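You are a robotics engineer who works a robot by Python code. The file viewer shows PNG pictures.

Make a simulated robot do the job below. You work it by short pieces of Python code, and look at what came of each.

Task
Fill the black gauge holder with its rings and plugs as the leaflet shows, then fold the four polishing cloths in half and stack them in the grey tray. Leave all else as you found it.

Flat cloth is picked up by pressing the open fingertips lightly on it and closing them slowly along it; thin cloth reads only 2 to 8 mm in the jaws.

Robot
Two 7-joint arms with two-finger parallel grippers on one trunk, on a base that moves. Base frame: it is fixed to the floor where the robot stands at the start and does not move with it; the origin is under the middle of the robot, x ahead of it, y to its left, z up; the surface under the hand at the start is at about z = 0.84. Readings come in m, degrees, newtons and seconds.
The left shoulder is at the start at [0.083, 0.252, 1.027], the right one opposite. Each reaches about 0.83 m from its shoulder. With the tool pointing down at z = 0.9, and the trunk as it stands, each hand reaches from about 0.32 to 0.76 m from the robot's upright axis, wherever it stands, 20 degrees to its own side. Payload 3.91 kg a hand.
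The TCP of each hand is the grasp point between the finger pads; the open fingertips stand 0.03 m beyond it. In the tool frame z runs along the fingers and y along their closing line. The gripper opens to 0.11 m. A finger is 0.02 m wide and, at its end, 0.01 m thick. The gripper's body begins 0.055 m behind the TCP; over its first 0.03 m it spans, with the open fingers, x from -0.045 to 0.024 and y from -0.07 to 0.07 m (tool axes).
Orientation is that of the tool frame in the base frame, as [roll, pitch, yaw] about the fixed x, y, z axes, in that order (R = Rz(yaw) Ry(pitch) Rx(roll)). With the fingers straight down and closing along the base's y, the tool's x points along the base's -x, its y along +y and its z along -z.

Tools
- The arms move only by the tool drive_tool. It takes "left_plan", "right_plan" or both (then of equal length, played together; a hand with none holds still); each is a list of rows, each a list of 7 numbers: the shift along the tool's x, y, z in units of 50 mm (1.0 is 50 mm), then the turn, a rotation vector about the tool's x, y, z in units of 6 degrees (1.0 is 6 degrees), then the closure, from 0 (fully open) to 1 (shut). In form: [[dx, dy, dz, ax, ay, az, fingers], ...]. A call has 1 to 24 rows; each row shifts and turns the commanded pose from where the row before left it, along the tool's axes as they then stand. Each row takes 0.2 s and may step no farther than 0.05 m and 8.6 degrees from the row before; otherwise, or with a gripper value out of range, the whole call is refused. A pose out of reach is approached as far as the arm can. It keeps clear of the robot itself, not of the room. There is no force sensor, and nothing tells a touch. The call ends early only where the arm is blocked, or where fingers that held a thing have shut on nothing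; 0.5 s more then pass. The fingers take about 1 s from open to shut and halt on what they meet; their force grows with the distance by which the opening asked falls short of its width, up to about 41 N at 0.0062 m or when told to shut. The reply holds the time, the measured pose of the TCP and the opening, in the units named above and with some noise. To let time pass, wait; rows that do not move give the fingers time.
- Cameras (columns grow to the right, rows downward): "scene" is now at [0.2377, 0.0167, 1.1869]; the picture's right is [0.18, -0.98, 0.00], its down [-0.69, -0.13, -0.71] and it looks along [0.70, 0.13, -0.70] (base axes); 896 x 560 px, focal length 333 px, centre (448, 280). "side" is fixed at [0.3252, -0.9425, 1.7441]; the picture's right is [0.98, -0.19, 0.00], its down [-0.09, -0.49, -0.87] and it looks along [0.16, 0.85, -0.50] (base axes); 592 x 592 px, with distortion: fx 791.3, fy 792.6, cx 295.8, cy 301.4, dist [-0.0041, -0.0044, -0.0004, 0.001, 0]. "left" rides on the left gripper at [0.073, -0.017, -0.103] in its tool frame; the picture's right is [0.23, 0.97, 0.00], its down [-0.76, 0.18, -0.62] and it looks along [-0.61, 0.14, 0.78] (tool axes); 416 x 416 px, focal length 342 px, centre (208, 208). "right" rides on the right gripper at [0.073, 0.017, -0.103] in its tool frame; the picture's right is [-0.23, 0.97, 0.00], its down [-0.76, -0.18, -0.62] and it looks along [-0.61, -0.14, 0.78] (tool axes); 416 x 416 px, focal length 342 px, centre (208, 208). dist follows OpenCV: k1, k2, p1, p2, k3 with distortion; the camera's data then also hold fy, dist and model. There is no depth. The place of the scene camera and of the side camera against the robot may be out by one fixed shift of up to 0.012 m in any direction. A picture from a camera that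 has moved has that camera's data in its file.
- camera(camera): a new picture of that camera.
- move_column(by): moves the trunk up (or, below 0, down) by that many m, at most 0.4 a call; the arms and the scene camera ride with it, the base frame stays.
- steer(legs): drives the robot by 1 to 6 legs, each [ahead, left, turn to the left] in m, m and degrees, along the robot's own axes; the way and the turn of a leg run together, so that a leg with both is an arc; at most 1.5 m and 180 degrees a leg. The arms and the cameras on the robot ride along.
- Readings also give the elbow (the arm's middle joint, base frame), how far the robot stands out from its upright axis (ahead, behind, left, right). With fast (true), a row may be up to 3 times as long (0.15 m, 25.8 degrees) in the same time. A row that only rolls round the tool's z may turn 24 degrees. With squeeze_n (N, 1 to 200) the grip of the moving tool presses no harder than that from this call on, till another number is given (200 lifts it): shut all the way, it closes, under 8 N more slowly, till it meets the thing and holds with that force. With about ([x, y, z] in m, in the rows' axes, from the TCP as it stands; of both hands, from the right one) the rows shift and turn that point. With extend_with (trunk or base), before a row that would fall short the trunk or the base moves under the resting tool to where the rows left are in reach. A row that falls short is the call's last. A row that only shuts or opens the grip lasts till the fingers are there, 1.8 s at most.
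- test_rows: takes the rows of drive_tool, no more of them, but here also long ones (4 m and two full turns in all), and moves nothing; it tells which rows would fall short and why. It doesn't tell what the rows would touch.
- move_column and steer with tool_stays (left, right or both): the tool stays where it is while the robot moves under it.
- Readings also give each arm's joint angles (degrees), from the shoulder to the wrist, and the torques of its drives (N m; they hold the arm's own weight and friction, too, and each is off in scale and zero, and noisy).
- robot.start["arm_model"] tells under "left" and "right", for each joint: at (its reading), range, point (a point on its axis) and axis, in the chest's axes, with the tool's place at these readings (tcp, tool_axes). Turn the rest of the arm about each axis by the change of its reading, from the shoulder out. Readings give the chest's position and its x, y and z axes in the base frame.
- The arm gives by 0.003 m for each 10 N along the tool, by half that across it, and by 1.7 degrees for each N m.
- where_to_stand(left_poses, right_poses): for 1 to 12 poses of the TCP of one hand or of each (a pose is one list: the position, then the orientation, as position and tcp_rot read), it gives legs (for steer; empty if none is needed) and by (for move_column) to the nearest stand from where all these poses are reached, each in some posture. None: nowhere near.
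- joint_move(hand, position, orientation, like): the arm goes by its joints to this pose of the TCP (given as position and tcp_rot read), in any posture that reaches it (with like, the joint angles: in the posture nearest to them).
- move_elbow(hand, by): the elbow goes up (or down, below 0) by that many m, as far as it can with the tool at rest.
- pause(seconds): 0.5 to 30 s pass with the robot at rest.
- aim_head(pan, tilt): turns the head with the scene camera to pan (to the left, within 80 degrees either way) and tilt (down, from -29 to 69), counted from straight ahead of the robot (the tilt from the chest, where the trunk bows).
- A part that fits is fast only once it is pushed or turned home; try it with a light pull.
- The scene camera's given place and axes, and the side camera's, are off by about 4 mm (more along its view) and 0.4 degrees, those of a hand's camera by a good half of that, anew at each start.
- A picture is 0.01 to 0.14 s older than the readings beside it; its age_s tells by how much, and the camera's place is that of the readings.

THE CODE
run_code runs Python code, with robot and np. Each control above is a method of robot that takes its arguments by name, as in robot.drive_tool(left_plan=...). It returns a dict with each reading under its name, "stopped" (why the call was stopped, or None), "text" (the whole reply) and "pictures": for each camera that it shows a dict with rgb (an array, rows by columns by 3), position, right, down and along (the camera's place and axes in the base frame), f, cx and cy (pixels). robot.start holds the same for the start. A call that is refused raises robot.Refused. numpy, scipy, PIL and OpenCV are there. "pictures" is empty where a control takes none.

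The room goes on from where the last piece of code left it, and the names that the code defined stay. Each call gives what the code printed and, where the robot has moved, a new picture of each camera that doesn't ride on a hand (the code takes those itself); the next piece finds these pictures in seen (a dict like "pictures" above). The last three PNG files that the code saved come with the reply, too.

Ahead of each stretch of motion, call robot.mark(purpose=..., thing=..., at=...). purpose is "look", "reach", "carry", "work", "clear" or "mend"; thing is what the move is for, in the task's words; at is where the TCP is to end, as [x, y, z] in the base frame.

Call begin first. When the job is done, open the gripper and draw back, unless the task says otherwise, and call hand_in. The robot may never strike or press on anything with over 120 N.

Request:
begin()

```text
The code runs in /workdir/runs/start0.
clock: 0.0
left_position: [0.5091, 0.3283, 1.0269]
left_tcp_rot: [-179.7, 0.3, 180.0]
left_opening: 0.11
left_joint angles: [1.2, 134.5, 41.5, 96.4, 125.8, -85.2, 32.8]
left_joint torques: [13.49, 8.4, 5.02, -2.53, 0.13, -0.07, -0.11]
left_elbow: [0.236, 0.4751, 1.2229]
right_position: [0.4276, -0.0615, 1.026]
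right_tcp_rot: [179.9, -0.1, 179.9]
right_opening: 0.11
right_joint angles: [149.2, 23.9, -85.6, 105.1, -63.9, 97.5, -96.1]
right_joint torques: [15.09, 0.14, 7.28, -3.27, -0.15, -0.1, -0.15]
right_elbow: [0.3679, -0.3599, 1.163]
trunk travel left (down, up): [-0.288, 0.226]
robot x, y, heading: [-0.0006, -0.0006, 0.2]
stands out: [0.56, 0.32, 0.56, 0.41]
chest position: [0.0663, 0.0, 1.0387]
chest axes: [[0.8267, 0.0, -0.5627], [0.0, 1.0, 0.0], [0.5627, 0.0, 0.8267]]
head pan, tilt: [10.5, 44.8]
at 0 s; pictures: scene, side
```

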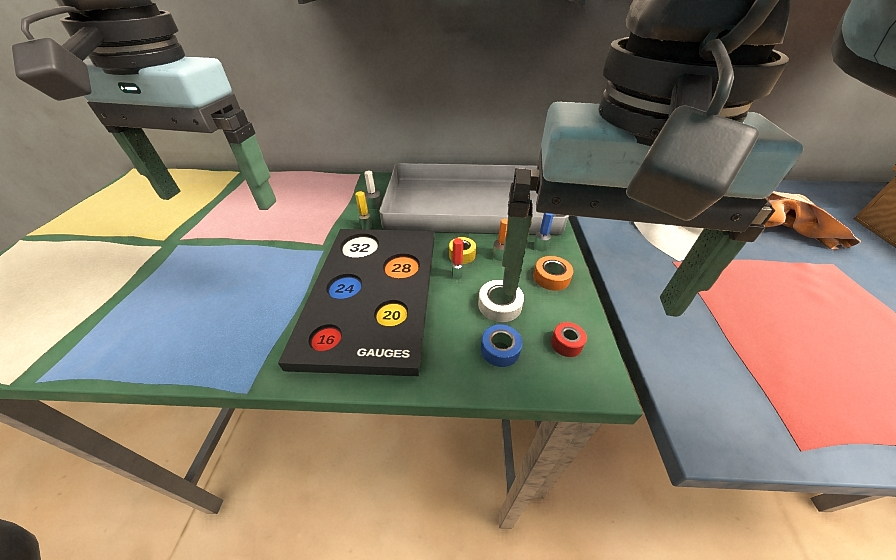

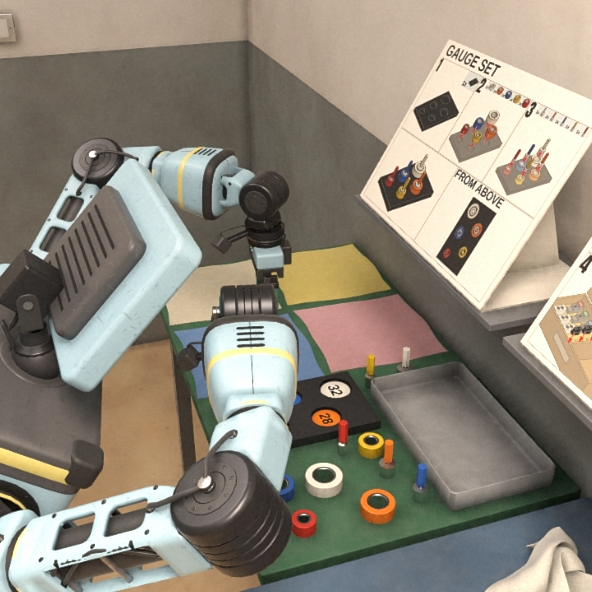

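```python
import numpy as np, cv2
from PIL import Image
print(robot.start.keys())
print(robot.start['text'])
print(robot.start['arm_model'])
def save(p,name,box=None,s=1):
    im=Image.fromarray(p['rgb'] if isinstance(p,dict) else p)
    if box: im=im.crop(box)
    im=im.resize((int(im.width*s),int(im.height*s)),Image.LANCZOS)
    im.save(name)
P0=robot.start['pictures']
for k in P0: print(k,{a:b for a,b in P0[k].items() if a!='rgb'})
save(P0['side'],'a.png',(350,30,592,320),4)
save(P0['side'],'b.png',(250,320,592,592),3.5)
save(P0['scene'],'c.png',(270,150,620,400),3.5)
print(help(robot.mark))
```

```text
dict_keys(['stopped', 'text', 'clock', 'left_position', 'left_tcp_rot', 'left_opening', 'left_joint angles', 'left_joint torques', 'left_elbow', 'right_position', 'right_tcp_rot', 'right_opening', 'right_joint angles', 'right_joint torques', 'right_elbow', 'trunk travel left (down, up)', 'robot x, y, heading', 'stands out', 'chest position', 'chest axes', 'head pan, tilt', 'pictures', 'arm_model'])
clock: 0.0
left_position: [0.5091, 0.3283, 1.0269]
left_tcp_rot: [-179.7, 0.3, 180.0]
left_opening: 0.11
left_joint angles: [1.2, 134.5, 41.5, 96.4, 125.8, -85.2, 32.8]
left_joint torques: [13.49, 8.4, 5.02, -2.53, 0.13, -0.07, -0.11]
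left_elbow: [0.236, 0.4751, 1.2229]
right_position: [0.4276, -0.0615, 1.026]
right_tcp_rot: [179.9, -0.1, 179.9]
right_opening: 0.11
right_joint angles: [149.2, 23.9, -85.6, 105.1, -63.9, 97.5, -96.1]
right_joint torques: [15.09, 0.14, 7.28, -3.27, -0.15, -0.1, -0.15]
right_elbow: [0.3679, -0.3599, 1.163]
trunk travel left (down, up): [-0.288, 0.226]
robot x, y, heading: [-0.0006, -0.0006, 0.2]
stands out: [0.56, 0.32, 0.56, 0.41]
chest position: [0.0663, 0.0, 1.0387]
chest axes: [[0.8267, 0.0, -0.5627], [0.0, 1.0, 0.0], [0.5627, 0.0, 0.8267]]
head pan, tilt: [10.5, 44.8]
{'left': {'at': [1.25, 134.49, 41.53, 96.35, 125.82, -85.21, 32.81], 'range': [[-66.0, 170.0], [-23.0, 147.0], [-147.0, 147.0], [2.0, 144.0], [-164.0, 164.0], [-115.0, 115.0], [-172.0, 172.0]], 'point': [[0.02, 0.182, 0.0], [0.02, 0.252, 0.0], [0.0185, 0.3232, 0.0699], [0.0371, 0.4755, 0.2478], [0.1113, 0.4421, 0.3105], [0.2649, 0.3291, 0.3959], [0.2962, 0.3289, 0.3506]], 'axis': [[0.0, -1.0, 0.0], [0.9998, 0.0, 0.0218], [0.0153, -0.7134, -0.7006], [0.6744, 0.5246, -0.5195], [-0.7353, 0.5406, -0.4087], [-0.4486, -0.8403, -0.3045], [-0.5677, 0.0048, 0.8232]], 'slides': [False, False, False, False, False, False, False], 'tcp': [0.3728, 0.3282, 0.2395], 'tool_axes': [[-0.8233, 0.0004, -0.5677], [0.003, 1.0, -0.0037], [0.5677, -0.0048, -0.8232]]}, 'right': {'at': [149.18, 23.95, -85.62, 105.14, -63.9, 97.48, -96.07], 'range': [[-66.0, 170.0], [-23.0, 147.0], [-147.0, 147.0], [2.0, 144.0], [-164.0, 164.0], [-115.0, 115.0], [-172.0, 172.0]], 'point': [[0.02, -0.182, 0.0], [0.02, -0.252, 0.0], [0.0668, -0.2925, 0.0784], [0.1801, -0.3597, 0.2728], [0.1962, -0.2675, 0.3151], [0.1993, -0.0616, 0.3502], [0.2301, -0.0615, 0.3047]], 'axis': [[0.0, -1.0, 0.0], [0.8587, 0.0, -0.5124], [0.4683, -0.4059, 0.7848], [-0.8721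, -0.0698, 0.4843], [0.0146, 0.9856, 0.1683], [-0.8229, 0.1075, -0.5579], [0.5612, 0.001, -0.8277]], 'slides': [False, False, False, False, False, False, False], 'tcp': [0.3059, -0.0614, 0.193], 'tool_axes': [[-0.8277, 0.0018, -0.5612], [0.0009, 1.0, 0.0018], [0.5612, 0.001, -0.8277]]}}
scene {'position': array([0.2377, 0.0167, 1.1869]), 'right': array([ 0.183 , -0.9831,  0.    ]), 'down': array([-0.6923, -0.1289, -0.71  ]), 'along': array([ 0.698 ,  0.1299, -0.7042]), 'f': 333.2, 'cx': 448.0, 'cy': 280.0, 'age_s': 0.049}
right {'position': array([ 0.3544, -0.044 ,  1.1292]), 'right': array([ 0.2285,  0.9735, -0.    ]), 'down': array([ 0.7628, -0.179 ,  0.6215]), 'along': array([ 0.6051, -0.1419, -0.7835]), 'f': 342.1, 'cx': 208.0, 'cy': 208.0, 'age_s': 0.045}
left {'position': array([0.4352, 0.3126, 1.1297]), 'right': array([-0.2274,  0.9738, -0.0063]), 'down': array([0.7581, 0.1812, 0.6264]), 'along': array([ 0.6112,  0.1376, -0.7794]), 'f': 342.1, 'cx': 208.0, 'cy': 208.0, 'age_s': 0.039}
side {'position': array([ 0.3252, -0.9425,  1.7441]), 'right': array([ 0.9825, -0.1863,  0.    ]), 'down': array([-0.0934, -0.4926, -0.8652]), 'along': array([ 0.1612,  0.8501, -0.5013]), 'f': 791.3, 'cx': 295.8, 'cy': 301.4, 'fy': 792.6, 'dist': array([-0.0041, -0.0044, -0.0004,  0.001 ,  0.    ]), 'model': 'radial', 'age_s': 0.1}
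Help on function call in module __main__:

call(**given)

None
at 0 s; pictures: a.png, b.png, c.png
```

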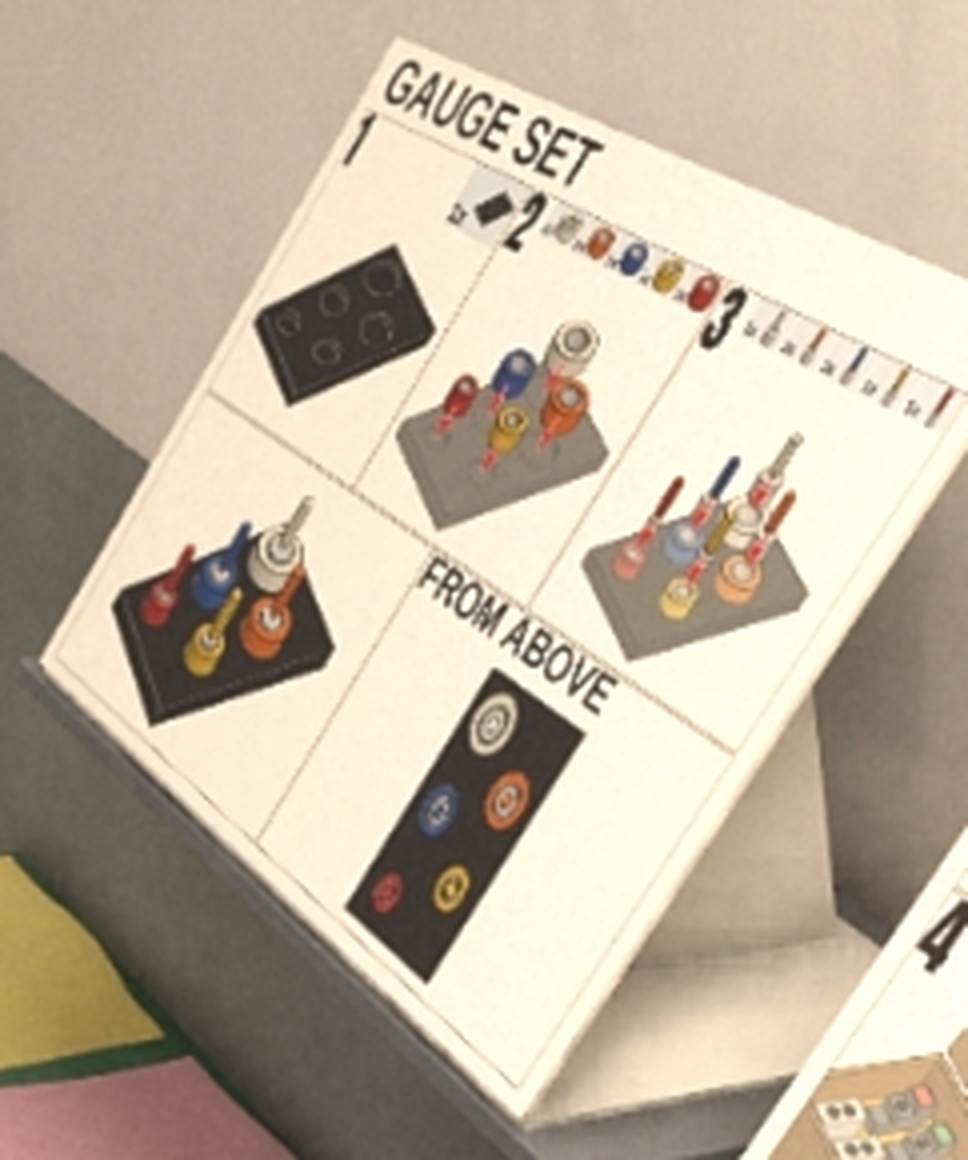

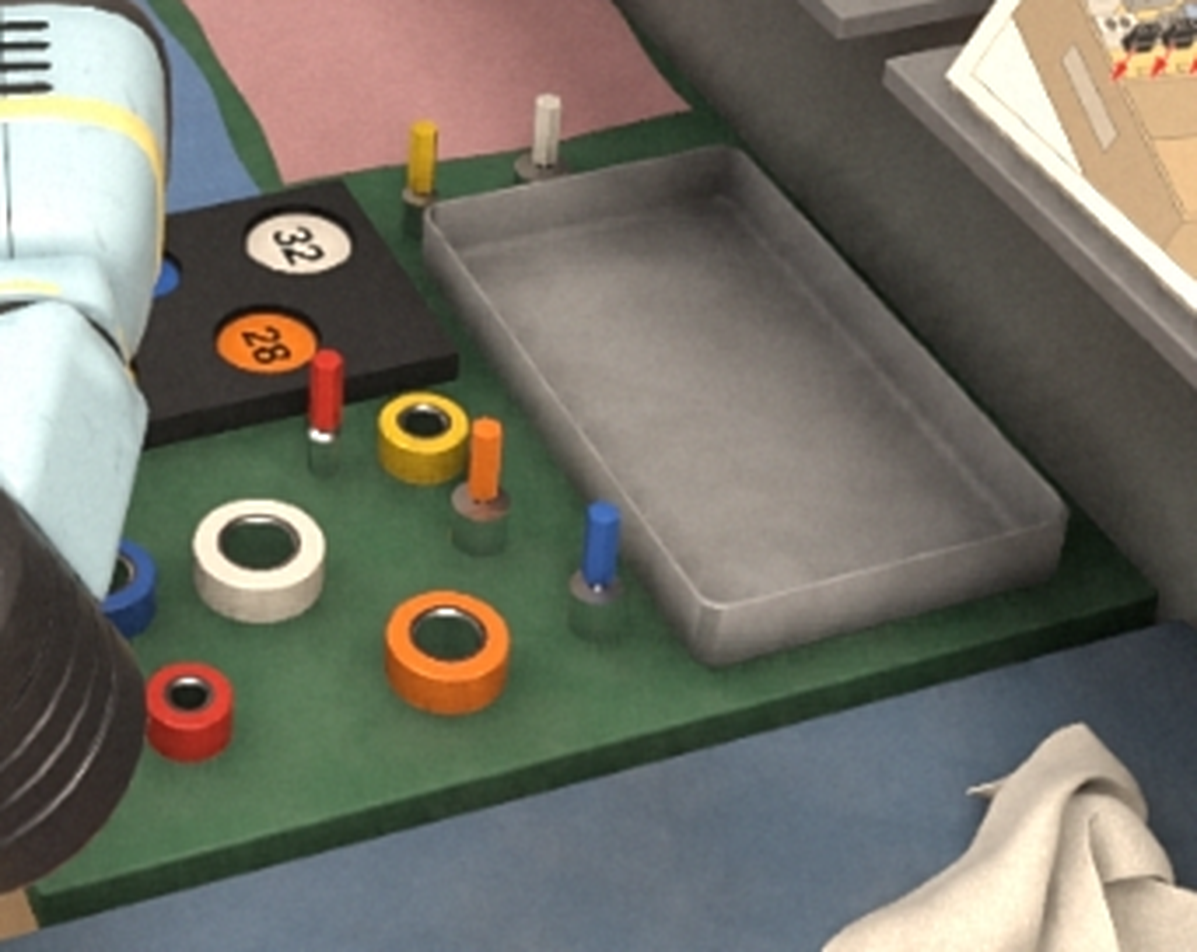

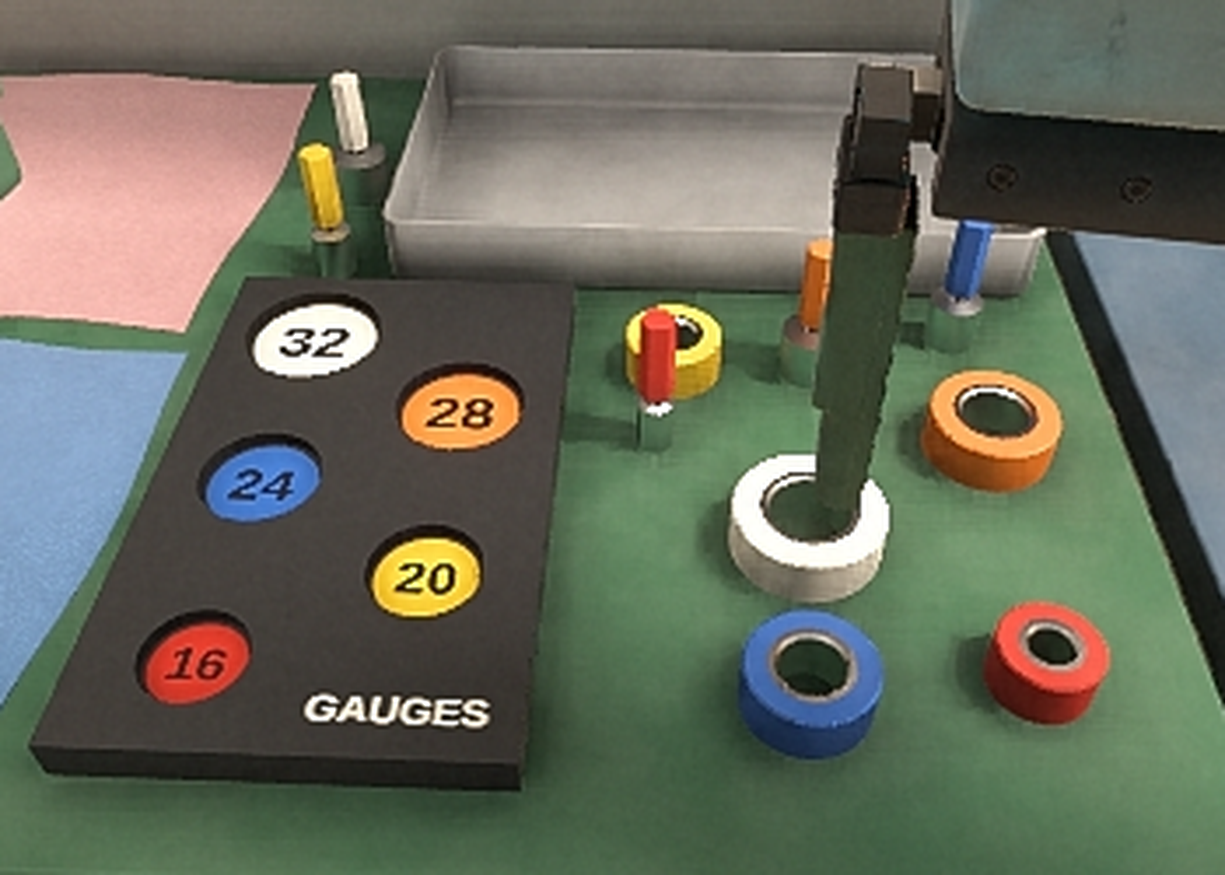

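```python
save(P0['left'],'a.png',None,2.5)
save(P0['right'],'b.png',None,2.5)
save(P0['scene'],'c.png',(0,140,420,420),3)
```

```text
at 0 s; pictures: a.png, b.png, c.png
```

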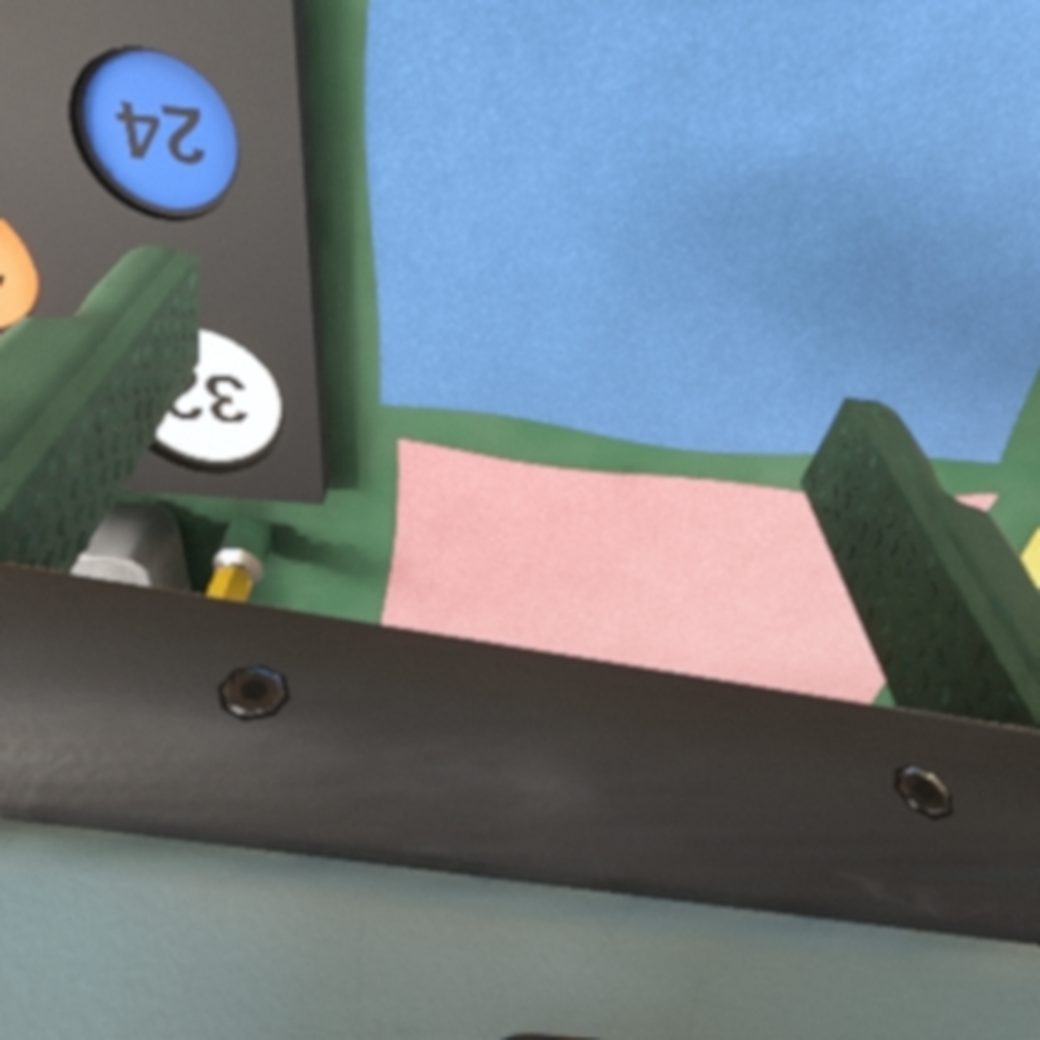

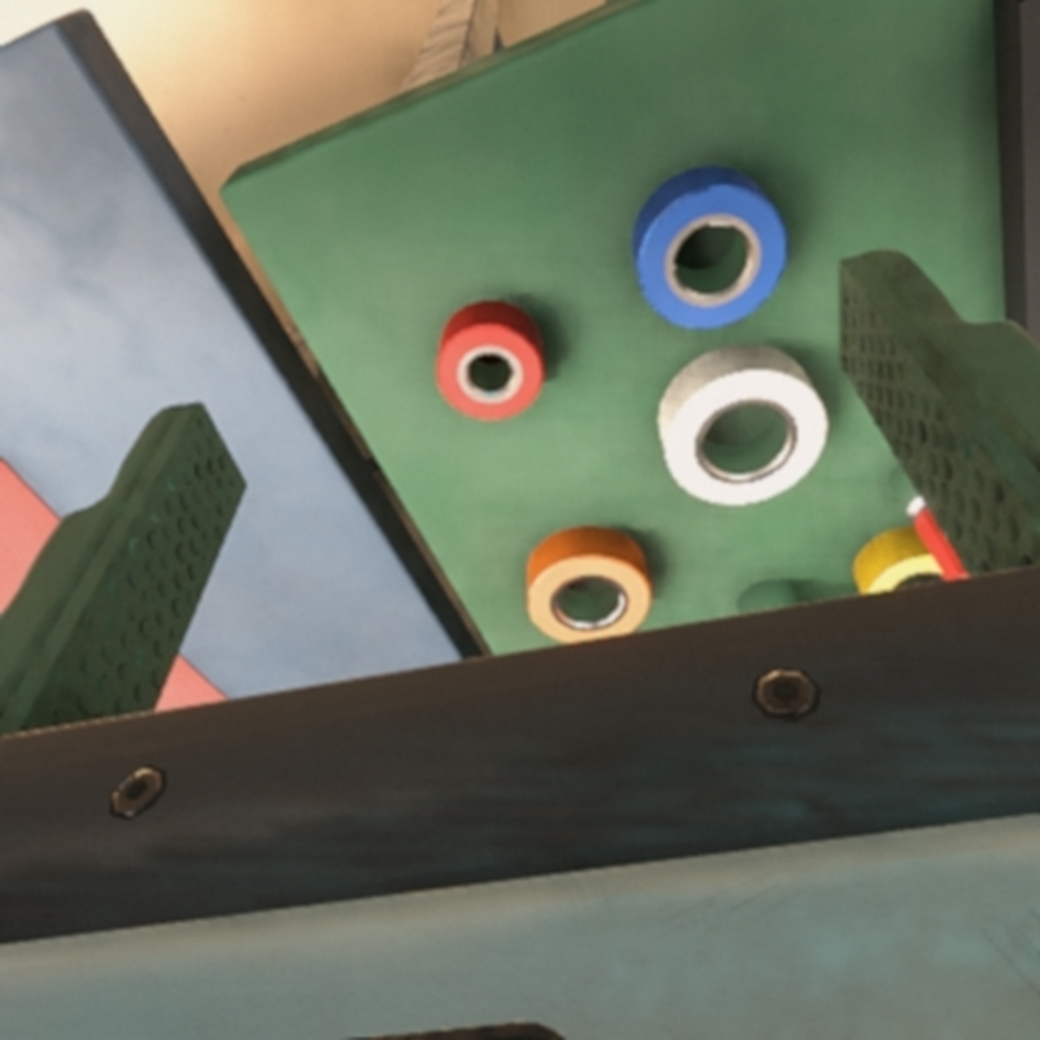

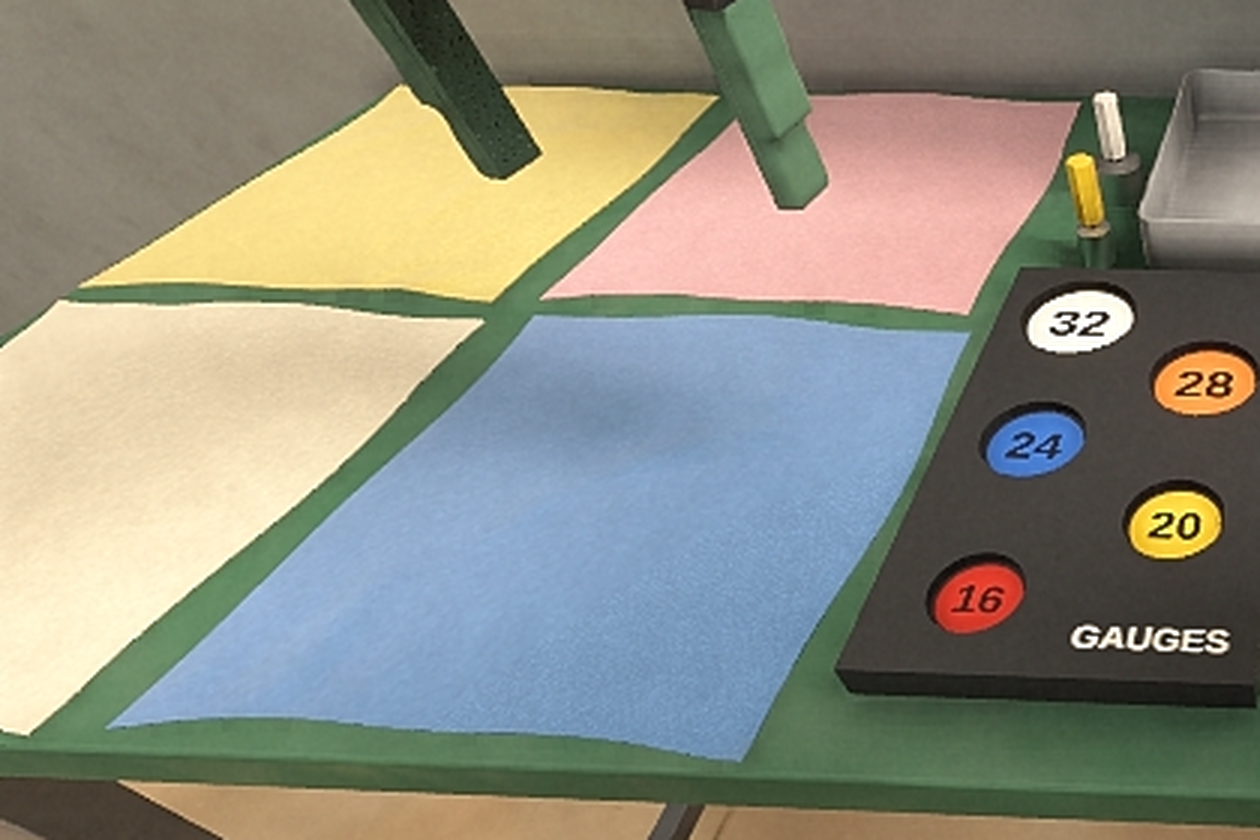

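```python
from scipy.spatial.transform import Rotation as Rot
from scipy.optimize import least_squares
def ray(p,u,v):
    if 'dist' in p:
        K=np.array([[p['f'],0,p['cx']],[0,p['fy'],p['cy']],[0,0,1]])
        x,y=cv2.undistortPoints(np.array([[[u,v]]],float),K,np.array(p['dist']))[0,0]
    else: x,y=(u-p['cx'])/p['f'],(v-p['cy'])/p['f']
    d=np.array(p['along'])+x*np.array(p['right'])+y*np.array(p['down'])
    return np.array(p['position']),d/np.linalg.norm(d)
def onz(p,u,v,z):
    o,d=ray(p,u,v); return o+d*(z-o[2])/d[2]
def proj(p,X):
    X=np.atleast_2d(X)-np.array(p['position'])
    z=X@p['along']; x=X@p['right']/z; y=X@p['down']/z
    if 'dist' in p:
        k1,k2,p1,p2,k3=p['dist']; r2=x*x+y*y; f=1+k1*r2+k2*r2*r2
        x,y=x*f+2*p1*x*y+p2*(r2+2*x*x), y*f+p1*(r2+2*y*y)+2*p2*x*y
    return np.stack([p['cx']+p['f']*x,p['cy']+p.get('fy',p['f'])*y],-1)
def tri(obs):
    A=np.zeros((3,3));b=np.zeros(3);rs=[]
    for p,u,v in obs:
        o,d=ray(p,u,v);M=np.eye(3)-np.outer(d,d);A+=M;b+=M@o;rs.append((o,M))
    X=np.linalg.solve(A,b)
    return X,[round(float(np.linalg.norm(M@(X-o)))*1000,1) for o,M in rs]
np.set_printoptions(precision=4,suppress=True,linewidth=160)
S=lambda u,v:(P0['scene'],270+u/3.5,150+v/3.5)
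D=lambda u,v:(P0['side'],250+u/3.5,320+v/3.5)
R=lambda u,v:(P0['right'],u/2.5,v/2.5)
L=lambda u,v:(P0['left'],u/2.5,v/2.5)
pts={'red ring':[S(1051,644),D(188,694),R(490,372)],
'blue ring':[S(813,663),R(713,260)],
'white ring':[S(810,507),D(259,541),R(745,438)],
'orange ring':[S(995,410),D(448,634),R(589,600)],
'yellow ring':[S(675,334),D(424,420)],
'p32':[S(314,339),D(298,244),L(213,397)],
'p28':[S(461,411),D(267,343)],
'p24':[S(262,484),L(160,131)],
'red top':[S(657,316),D(326,356)],
'orange top':[S(822,245),D(486,424)],
'blue top':[S(975,222),D(602,509)],
'yellow top':[S(314,151),D(423,127)],
'white top':[S(343,77),D(547,100)],
'holder FL':[S(246,279),D(342,181),L(324,502)],
'holder FR':[S(576,287),D(458,354)],
'pink corner':[S(185,332),D(282,183),L(399,438)],
'pink far':[S(317,87),D(690,110)],
'tray NL':[S(385,217),D(425,213)],
'tray FL':[S(440,48),D(735,147)],
'table corner':[(P0['scene'],642,415),D(30,885),R(222,186)],
}
for k,o in pts.items():
    print(k,*tri(o))
    if len(o)==3:
        print('    ',tri(o[:2])[0],tri([o[0],o[2]])[0],tri(o[1:])[0])
```

```text
red ring [ 0.4988 -0.0863  0.8575] [2.2, 1.1, 3.1]
     [ 0.5003 -0.0848  0.8569] [ 0.495  -0.0852  0.8623] [ 0.4978 -0.0878  0.8583]
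blue ring [ 0.4729 -0.0058  0.8612] [2.2, 2.2]
white ring [0.5491 0.0007 0.8569] [1.3, 2.3, 3.4]
     [0.5504 0.0019 0.8573] [0.5478 0.0002 0.8568] [ 0.5484 -0.0004  0.8575]
orange ring [ 0.6195 -0.0721  0.8559] [1.7, 1.8, 3.3]
     [ 0.6208 -0.0706  0.8561] [ 0.6212 -0.0729  0.8532] [ 0.6187 -0.0733  0.8566]
yellow ring [0.6479 0.0699 0.8566] [1.9, 1.9]
p32 [0.6246 0.2348 0.8473] [1.7, 1.2, 0.8]
     [0.6235 0.2336 0.8481] [0.6266 0.2346 0.8445] [0.6245 0.2354 0.8484]
p28 [0.5882 0.1531 0.8487] [1.3, 1.3]
p24 [0.5308 0.2188 0.8483] [0.3, 0.3]
red top [0.5976 0.0705 0.9043] [1.0, 1.0]
orange top [0.6593 0.0098 0.9032] [0.8, 0.8]
blue top [ 0.6936 -0.0545  0.9011] [1.7, 1.7]
yellow top [0.6957 0.2514 0.9024] [2.0, 2.0]
white top [0.7698 0.2646 0.9019] [2.2, 2.2]
holder FL [0.6603 0.2817 0.8513] [3.1, 1.4, 2.1]
     [0.6601 0.2828 0.8498] [0.6624 0.2818 0.8485] [0.6605 0.2813 0.8537]
holder FR [0.6809 0.1228 0.8512] [1.7, 1.7]
pink corner [0.6327 0.306  0.8363] [3.1, 1.9, 1.9]
     [0.631  0.3044 0.8371] [0.6371 0.3069 0.8307] [0.6325 0.3064 0.8387]
pink far [0.8861 0.3379 0.8316] [3.3, 3.3]
tray NL [0.6893 0.2178 0.8723] [0.3, 0.3]
tray FL [0.8758 0.248  0.8689] [1.8, 1.8]
table corner [ 0.4199 -0.1588  0.8386] [2.6, 0.9, 1.9]
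     [ 0.4207 -0.1577  0.8375] [ 0.4177 -0.1556  0.8457] [ 0.4189 -0.1602  0.8393]
at 0 s; pictures: none, as the robot has not moved
```

```python
def ortho(p,z,xr,yr,res=0.001,grid=0.05,name=None):
    xs=np.arange(xr[1],xr[0],-res); ys=np.arange(yr[1],yr[0],-res)
    X,Y=np.meshgrid(xs,ys,indexing='ij')
    Pn=np.stack([X.ravel(),Y.ravel(),np.full(X.size,z)],-1)
    uv=proj(p,Pn).astype(np.float32)
    bad=((Pn-p['position'])@p['along'])<=0; uv[bad]=-100
    im=cv2.remap(np.ascontiguousarray(p['rgb']),uv[:,0].reshape(X.shape),uv[:,1].reshape(X.shape),cv2.INTER_CUBIC)
    if grid:
        ov=im.copy()
        for x in np.arange(np.ceil(xr[0]/grid)*grid,xr[1],grid):
            r=int(round((xr[1]-x)/res)); cv2.line(ov,(0,r),(im.shape[1],r),(0,255,255),1)
        for y in np.arange(np.ceil(yr[0]/grid)*grid,yr[1],grid):
            c=int(round((yr[1]-y)/res)); cv2.line(ov,(c,0),(c,im.shape[0]),(0,255,255),1)
        im=cv2.addWeighted(im,0.7,ov,0.3,0)
        for x in np.arange(np.ceil(xr[0]/grid)*grid,xr[1],grid):
            r=int(round((xr[1]-x)/res)); cv2.putText(im,'%.2f'%x,(2,r-2),0,0.4,(255,0,255),1)
        for y in np.arange(np.ceil(yr[0]/grid)*grid,yr[1],grid):
            c=int(round((yr[1]-y)/res)); cv2.putText(im,'%.2f'%y,(c+2,12),0,0.4,(255,0,255),1)
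    if name: Image.fromarray(im).save(name)
    return im
ortho(P0['scene'],0.836,(0.2,1.0),(-0.25,0.95),0.001,name='a.png')
ortho(P0['side'],0.836,(0.2,1.0),(-0.25,0.95),0.001,name='b.png')
src=np.float32([[398,38],[1075,325],[525,1118],[42,660]])/4+np.float32([350,30])
H=cv2.getPerspectiveTransform(src,np.float32([[0,0],[1400,0],[1400,1000],[0,1000]]))
Image.fromarray(cv2.warpPerspective(P0['side']['rgb'],H,(1400,1000),flags=cv2.INTER_CUBIC)).save('c.png')
```

```text
at 0 s; pictures: a.png, b.png, c.png
```

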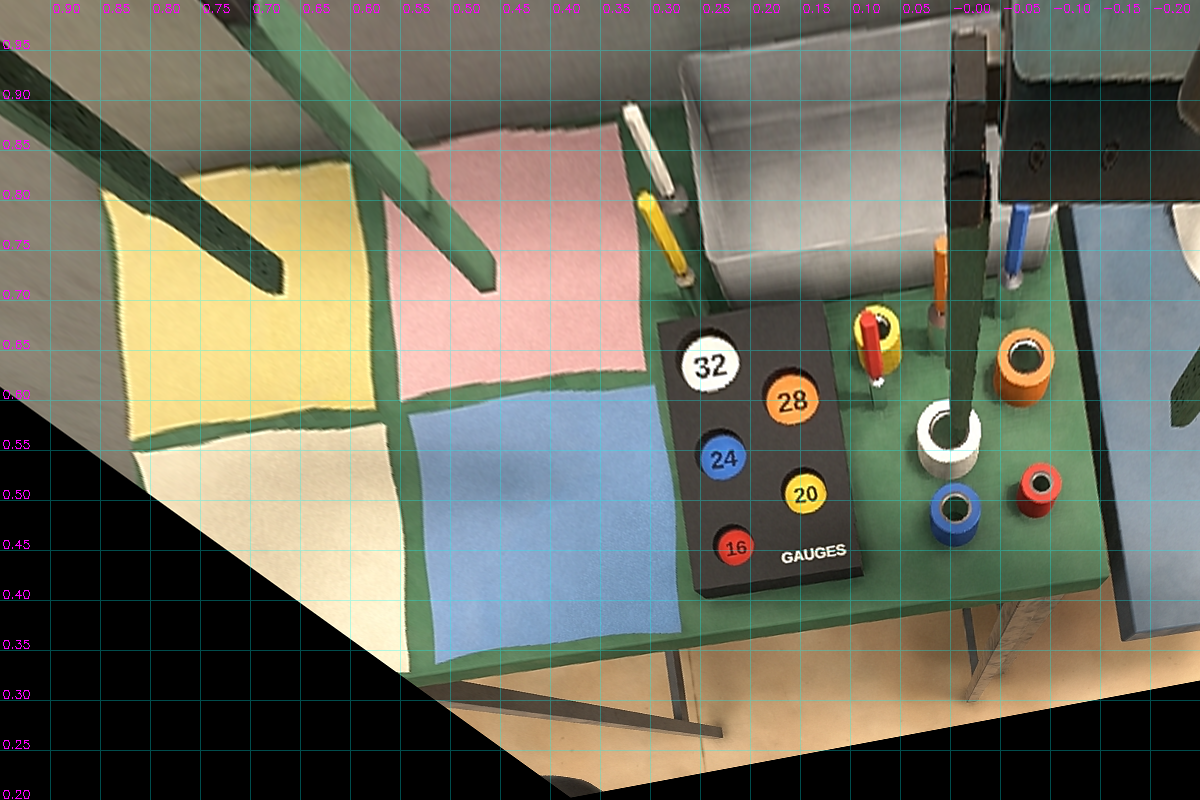

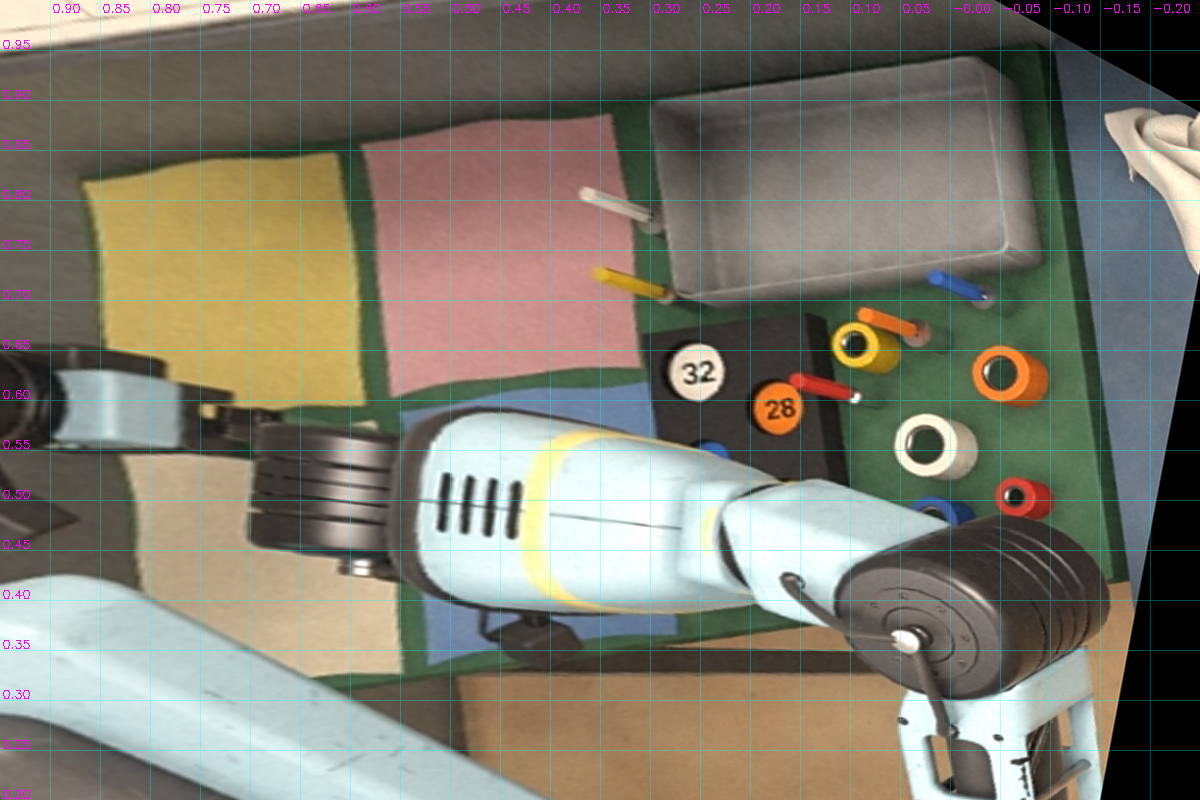

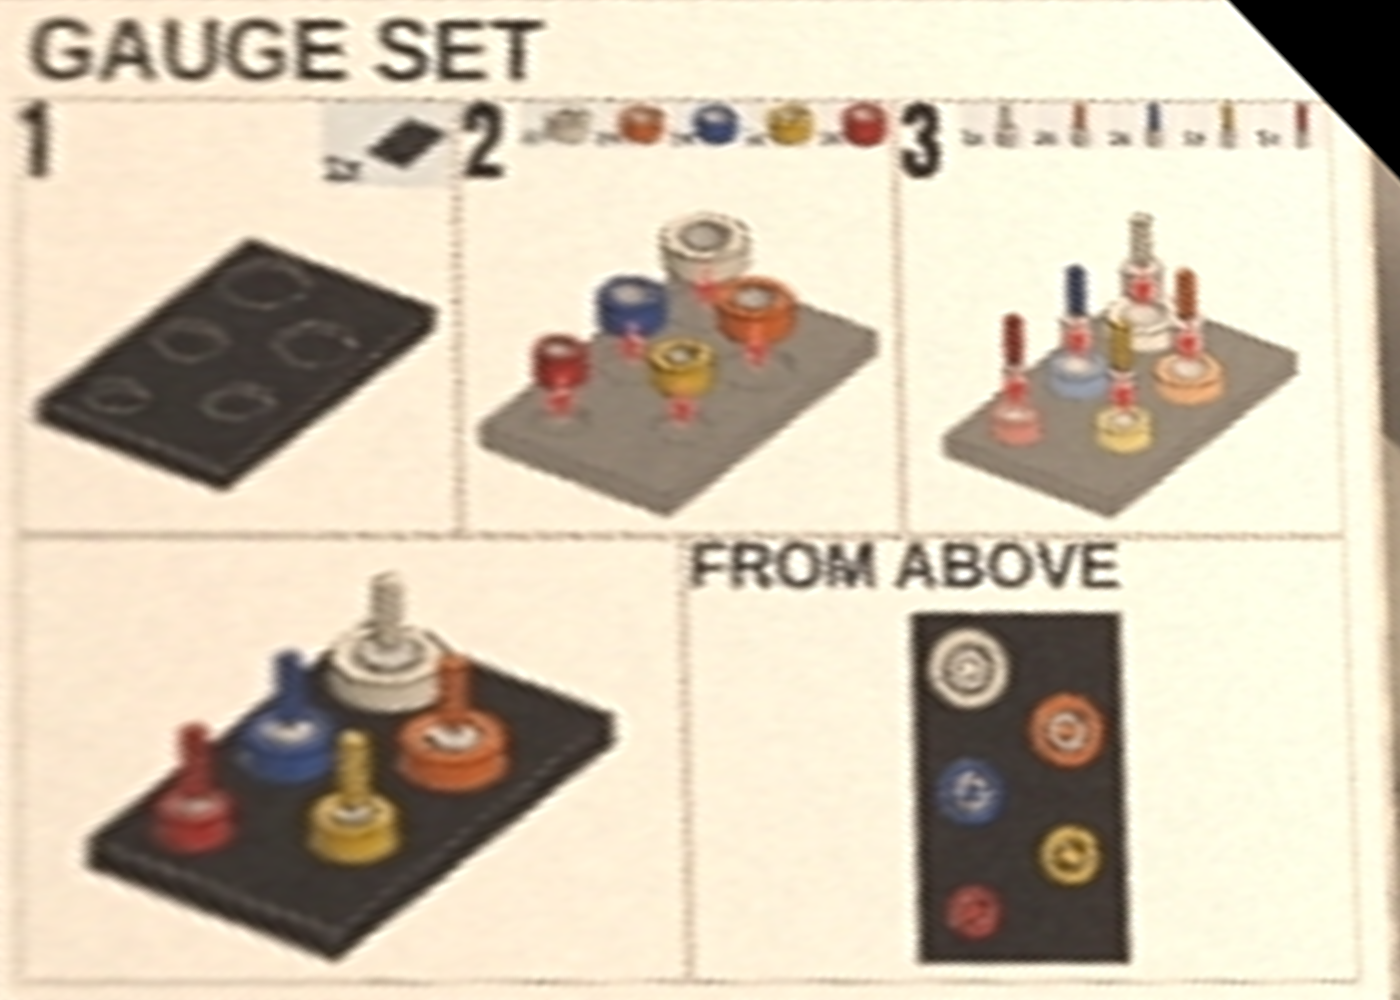

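```python
sc=P0['scene']
print('legs',onz(sc,505,528,0),onz(sc,220,513,0))
for z in (0.1,0.2,0.3,0.4): print('base?',z,onz(sc,10,520,z),onz(sc,40,550,z))
def pz(x,y,z,yaw=180): return [x,y,z,180,0,yaw]
rings=[(0.499,-0.086),(0.473,-0.006),(0.549,0.001),(0.620,-0.072),(0.648,0.070)]
plugs=[(0.598,0.07),(0.659,0.010),(0.694,-0.055),(0.696,0.251),(0.770,0.265)]
pock=[(0.625,0.235),(0.588,0.153),(0.531,0.219),(0.497,0.143),(0.445,0.207)]
allp=[pz(*rings[0],0.875),pz(*rings[1],0.875),pz(*rings[3],0.875),pz(*plugs[2],0.91),pz(*plugs[3],0.91),pz(*plugs[4],0.91),pz(*pock[0],0.885),pz(*pock[4],0.885)]
for kw in [dict(left_poses=allp),dict(right_poses=allp),dict(right_poses=allp[:4]+allp[6:],left_poses=allp[4:7])]:
    try: print(robot.where_to_stand(**kw)['text'])
    except Exception as e: print(e)
save(P0['side'],'a.png',(0,130,330,592),2.5)
save(P0['scene'],'b.png',(0,0,896,560),1.6)
```

```text
legs [ 0.4438 -0.1125  0.    ] [0.3253 0.721  0.    ]
base? 0.1 [0.2008 1.2053 0.1   ] [0.1637 1.0609 0.1   ]
base? 0.2 [0.2042 1.096  0.2   ] [0.1705 0.9648 0.2   ]
base? 0.3 [0.2076 0.9866 0.3   ] [0.1773 0.8687 0.3   ]
base? 0.4 [0.211  0.8772 0.4   ] [0.1842 0.7727 0.4   ]
legs: [[0.15, -0.15, 0.0]]
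by: 0.1
legs: [[0.075, 0.3, 0.0], [0.0, 0.0, 15.0]]
by: 0.0
legs: [[0.225, 0.225, 0.0], [0.0, 0.0, -15.0]]
by: 0.1
at 0 s; pictures: scene, side, a.png, b.png
```

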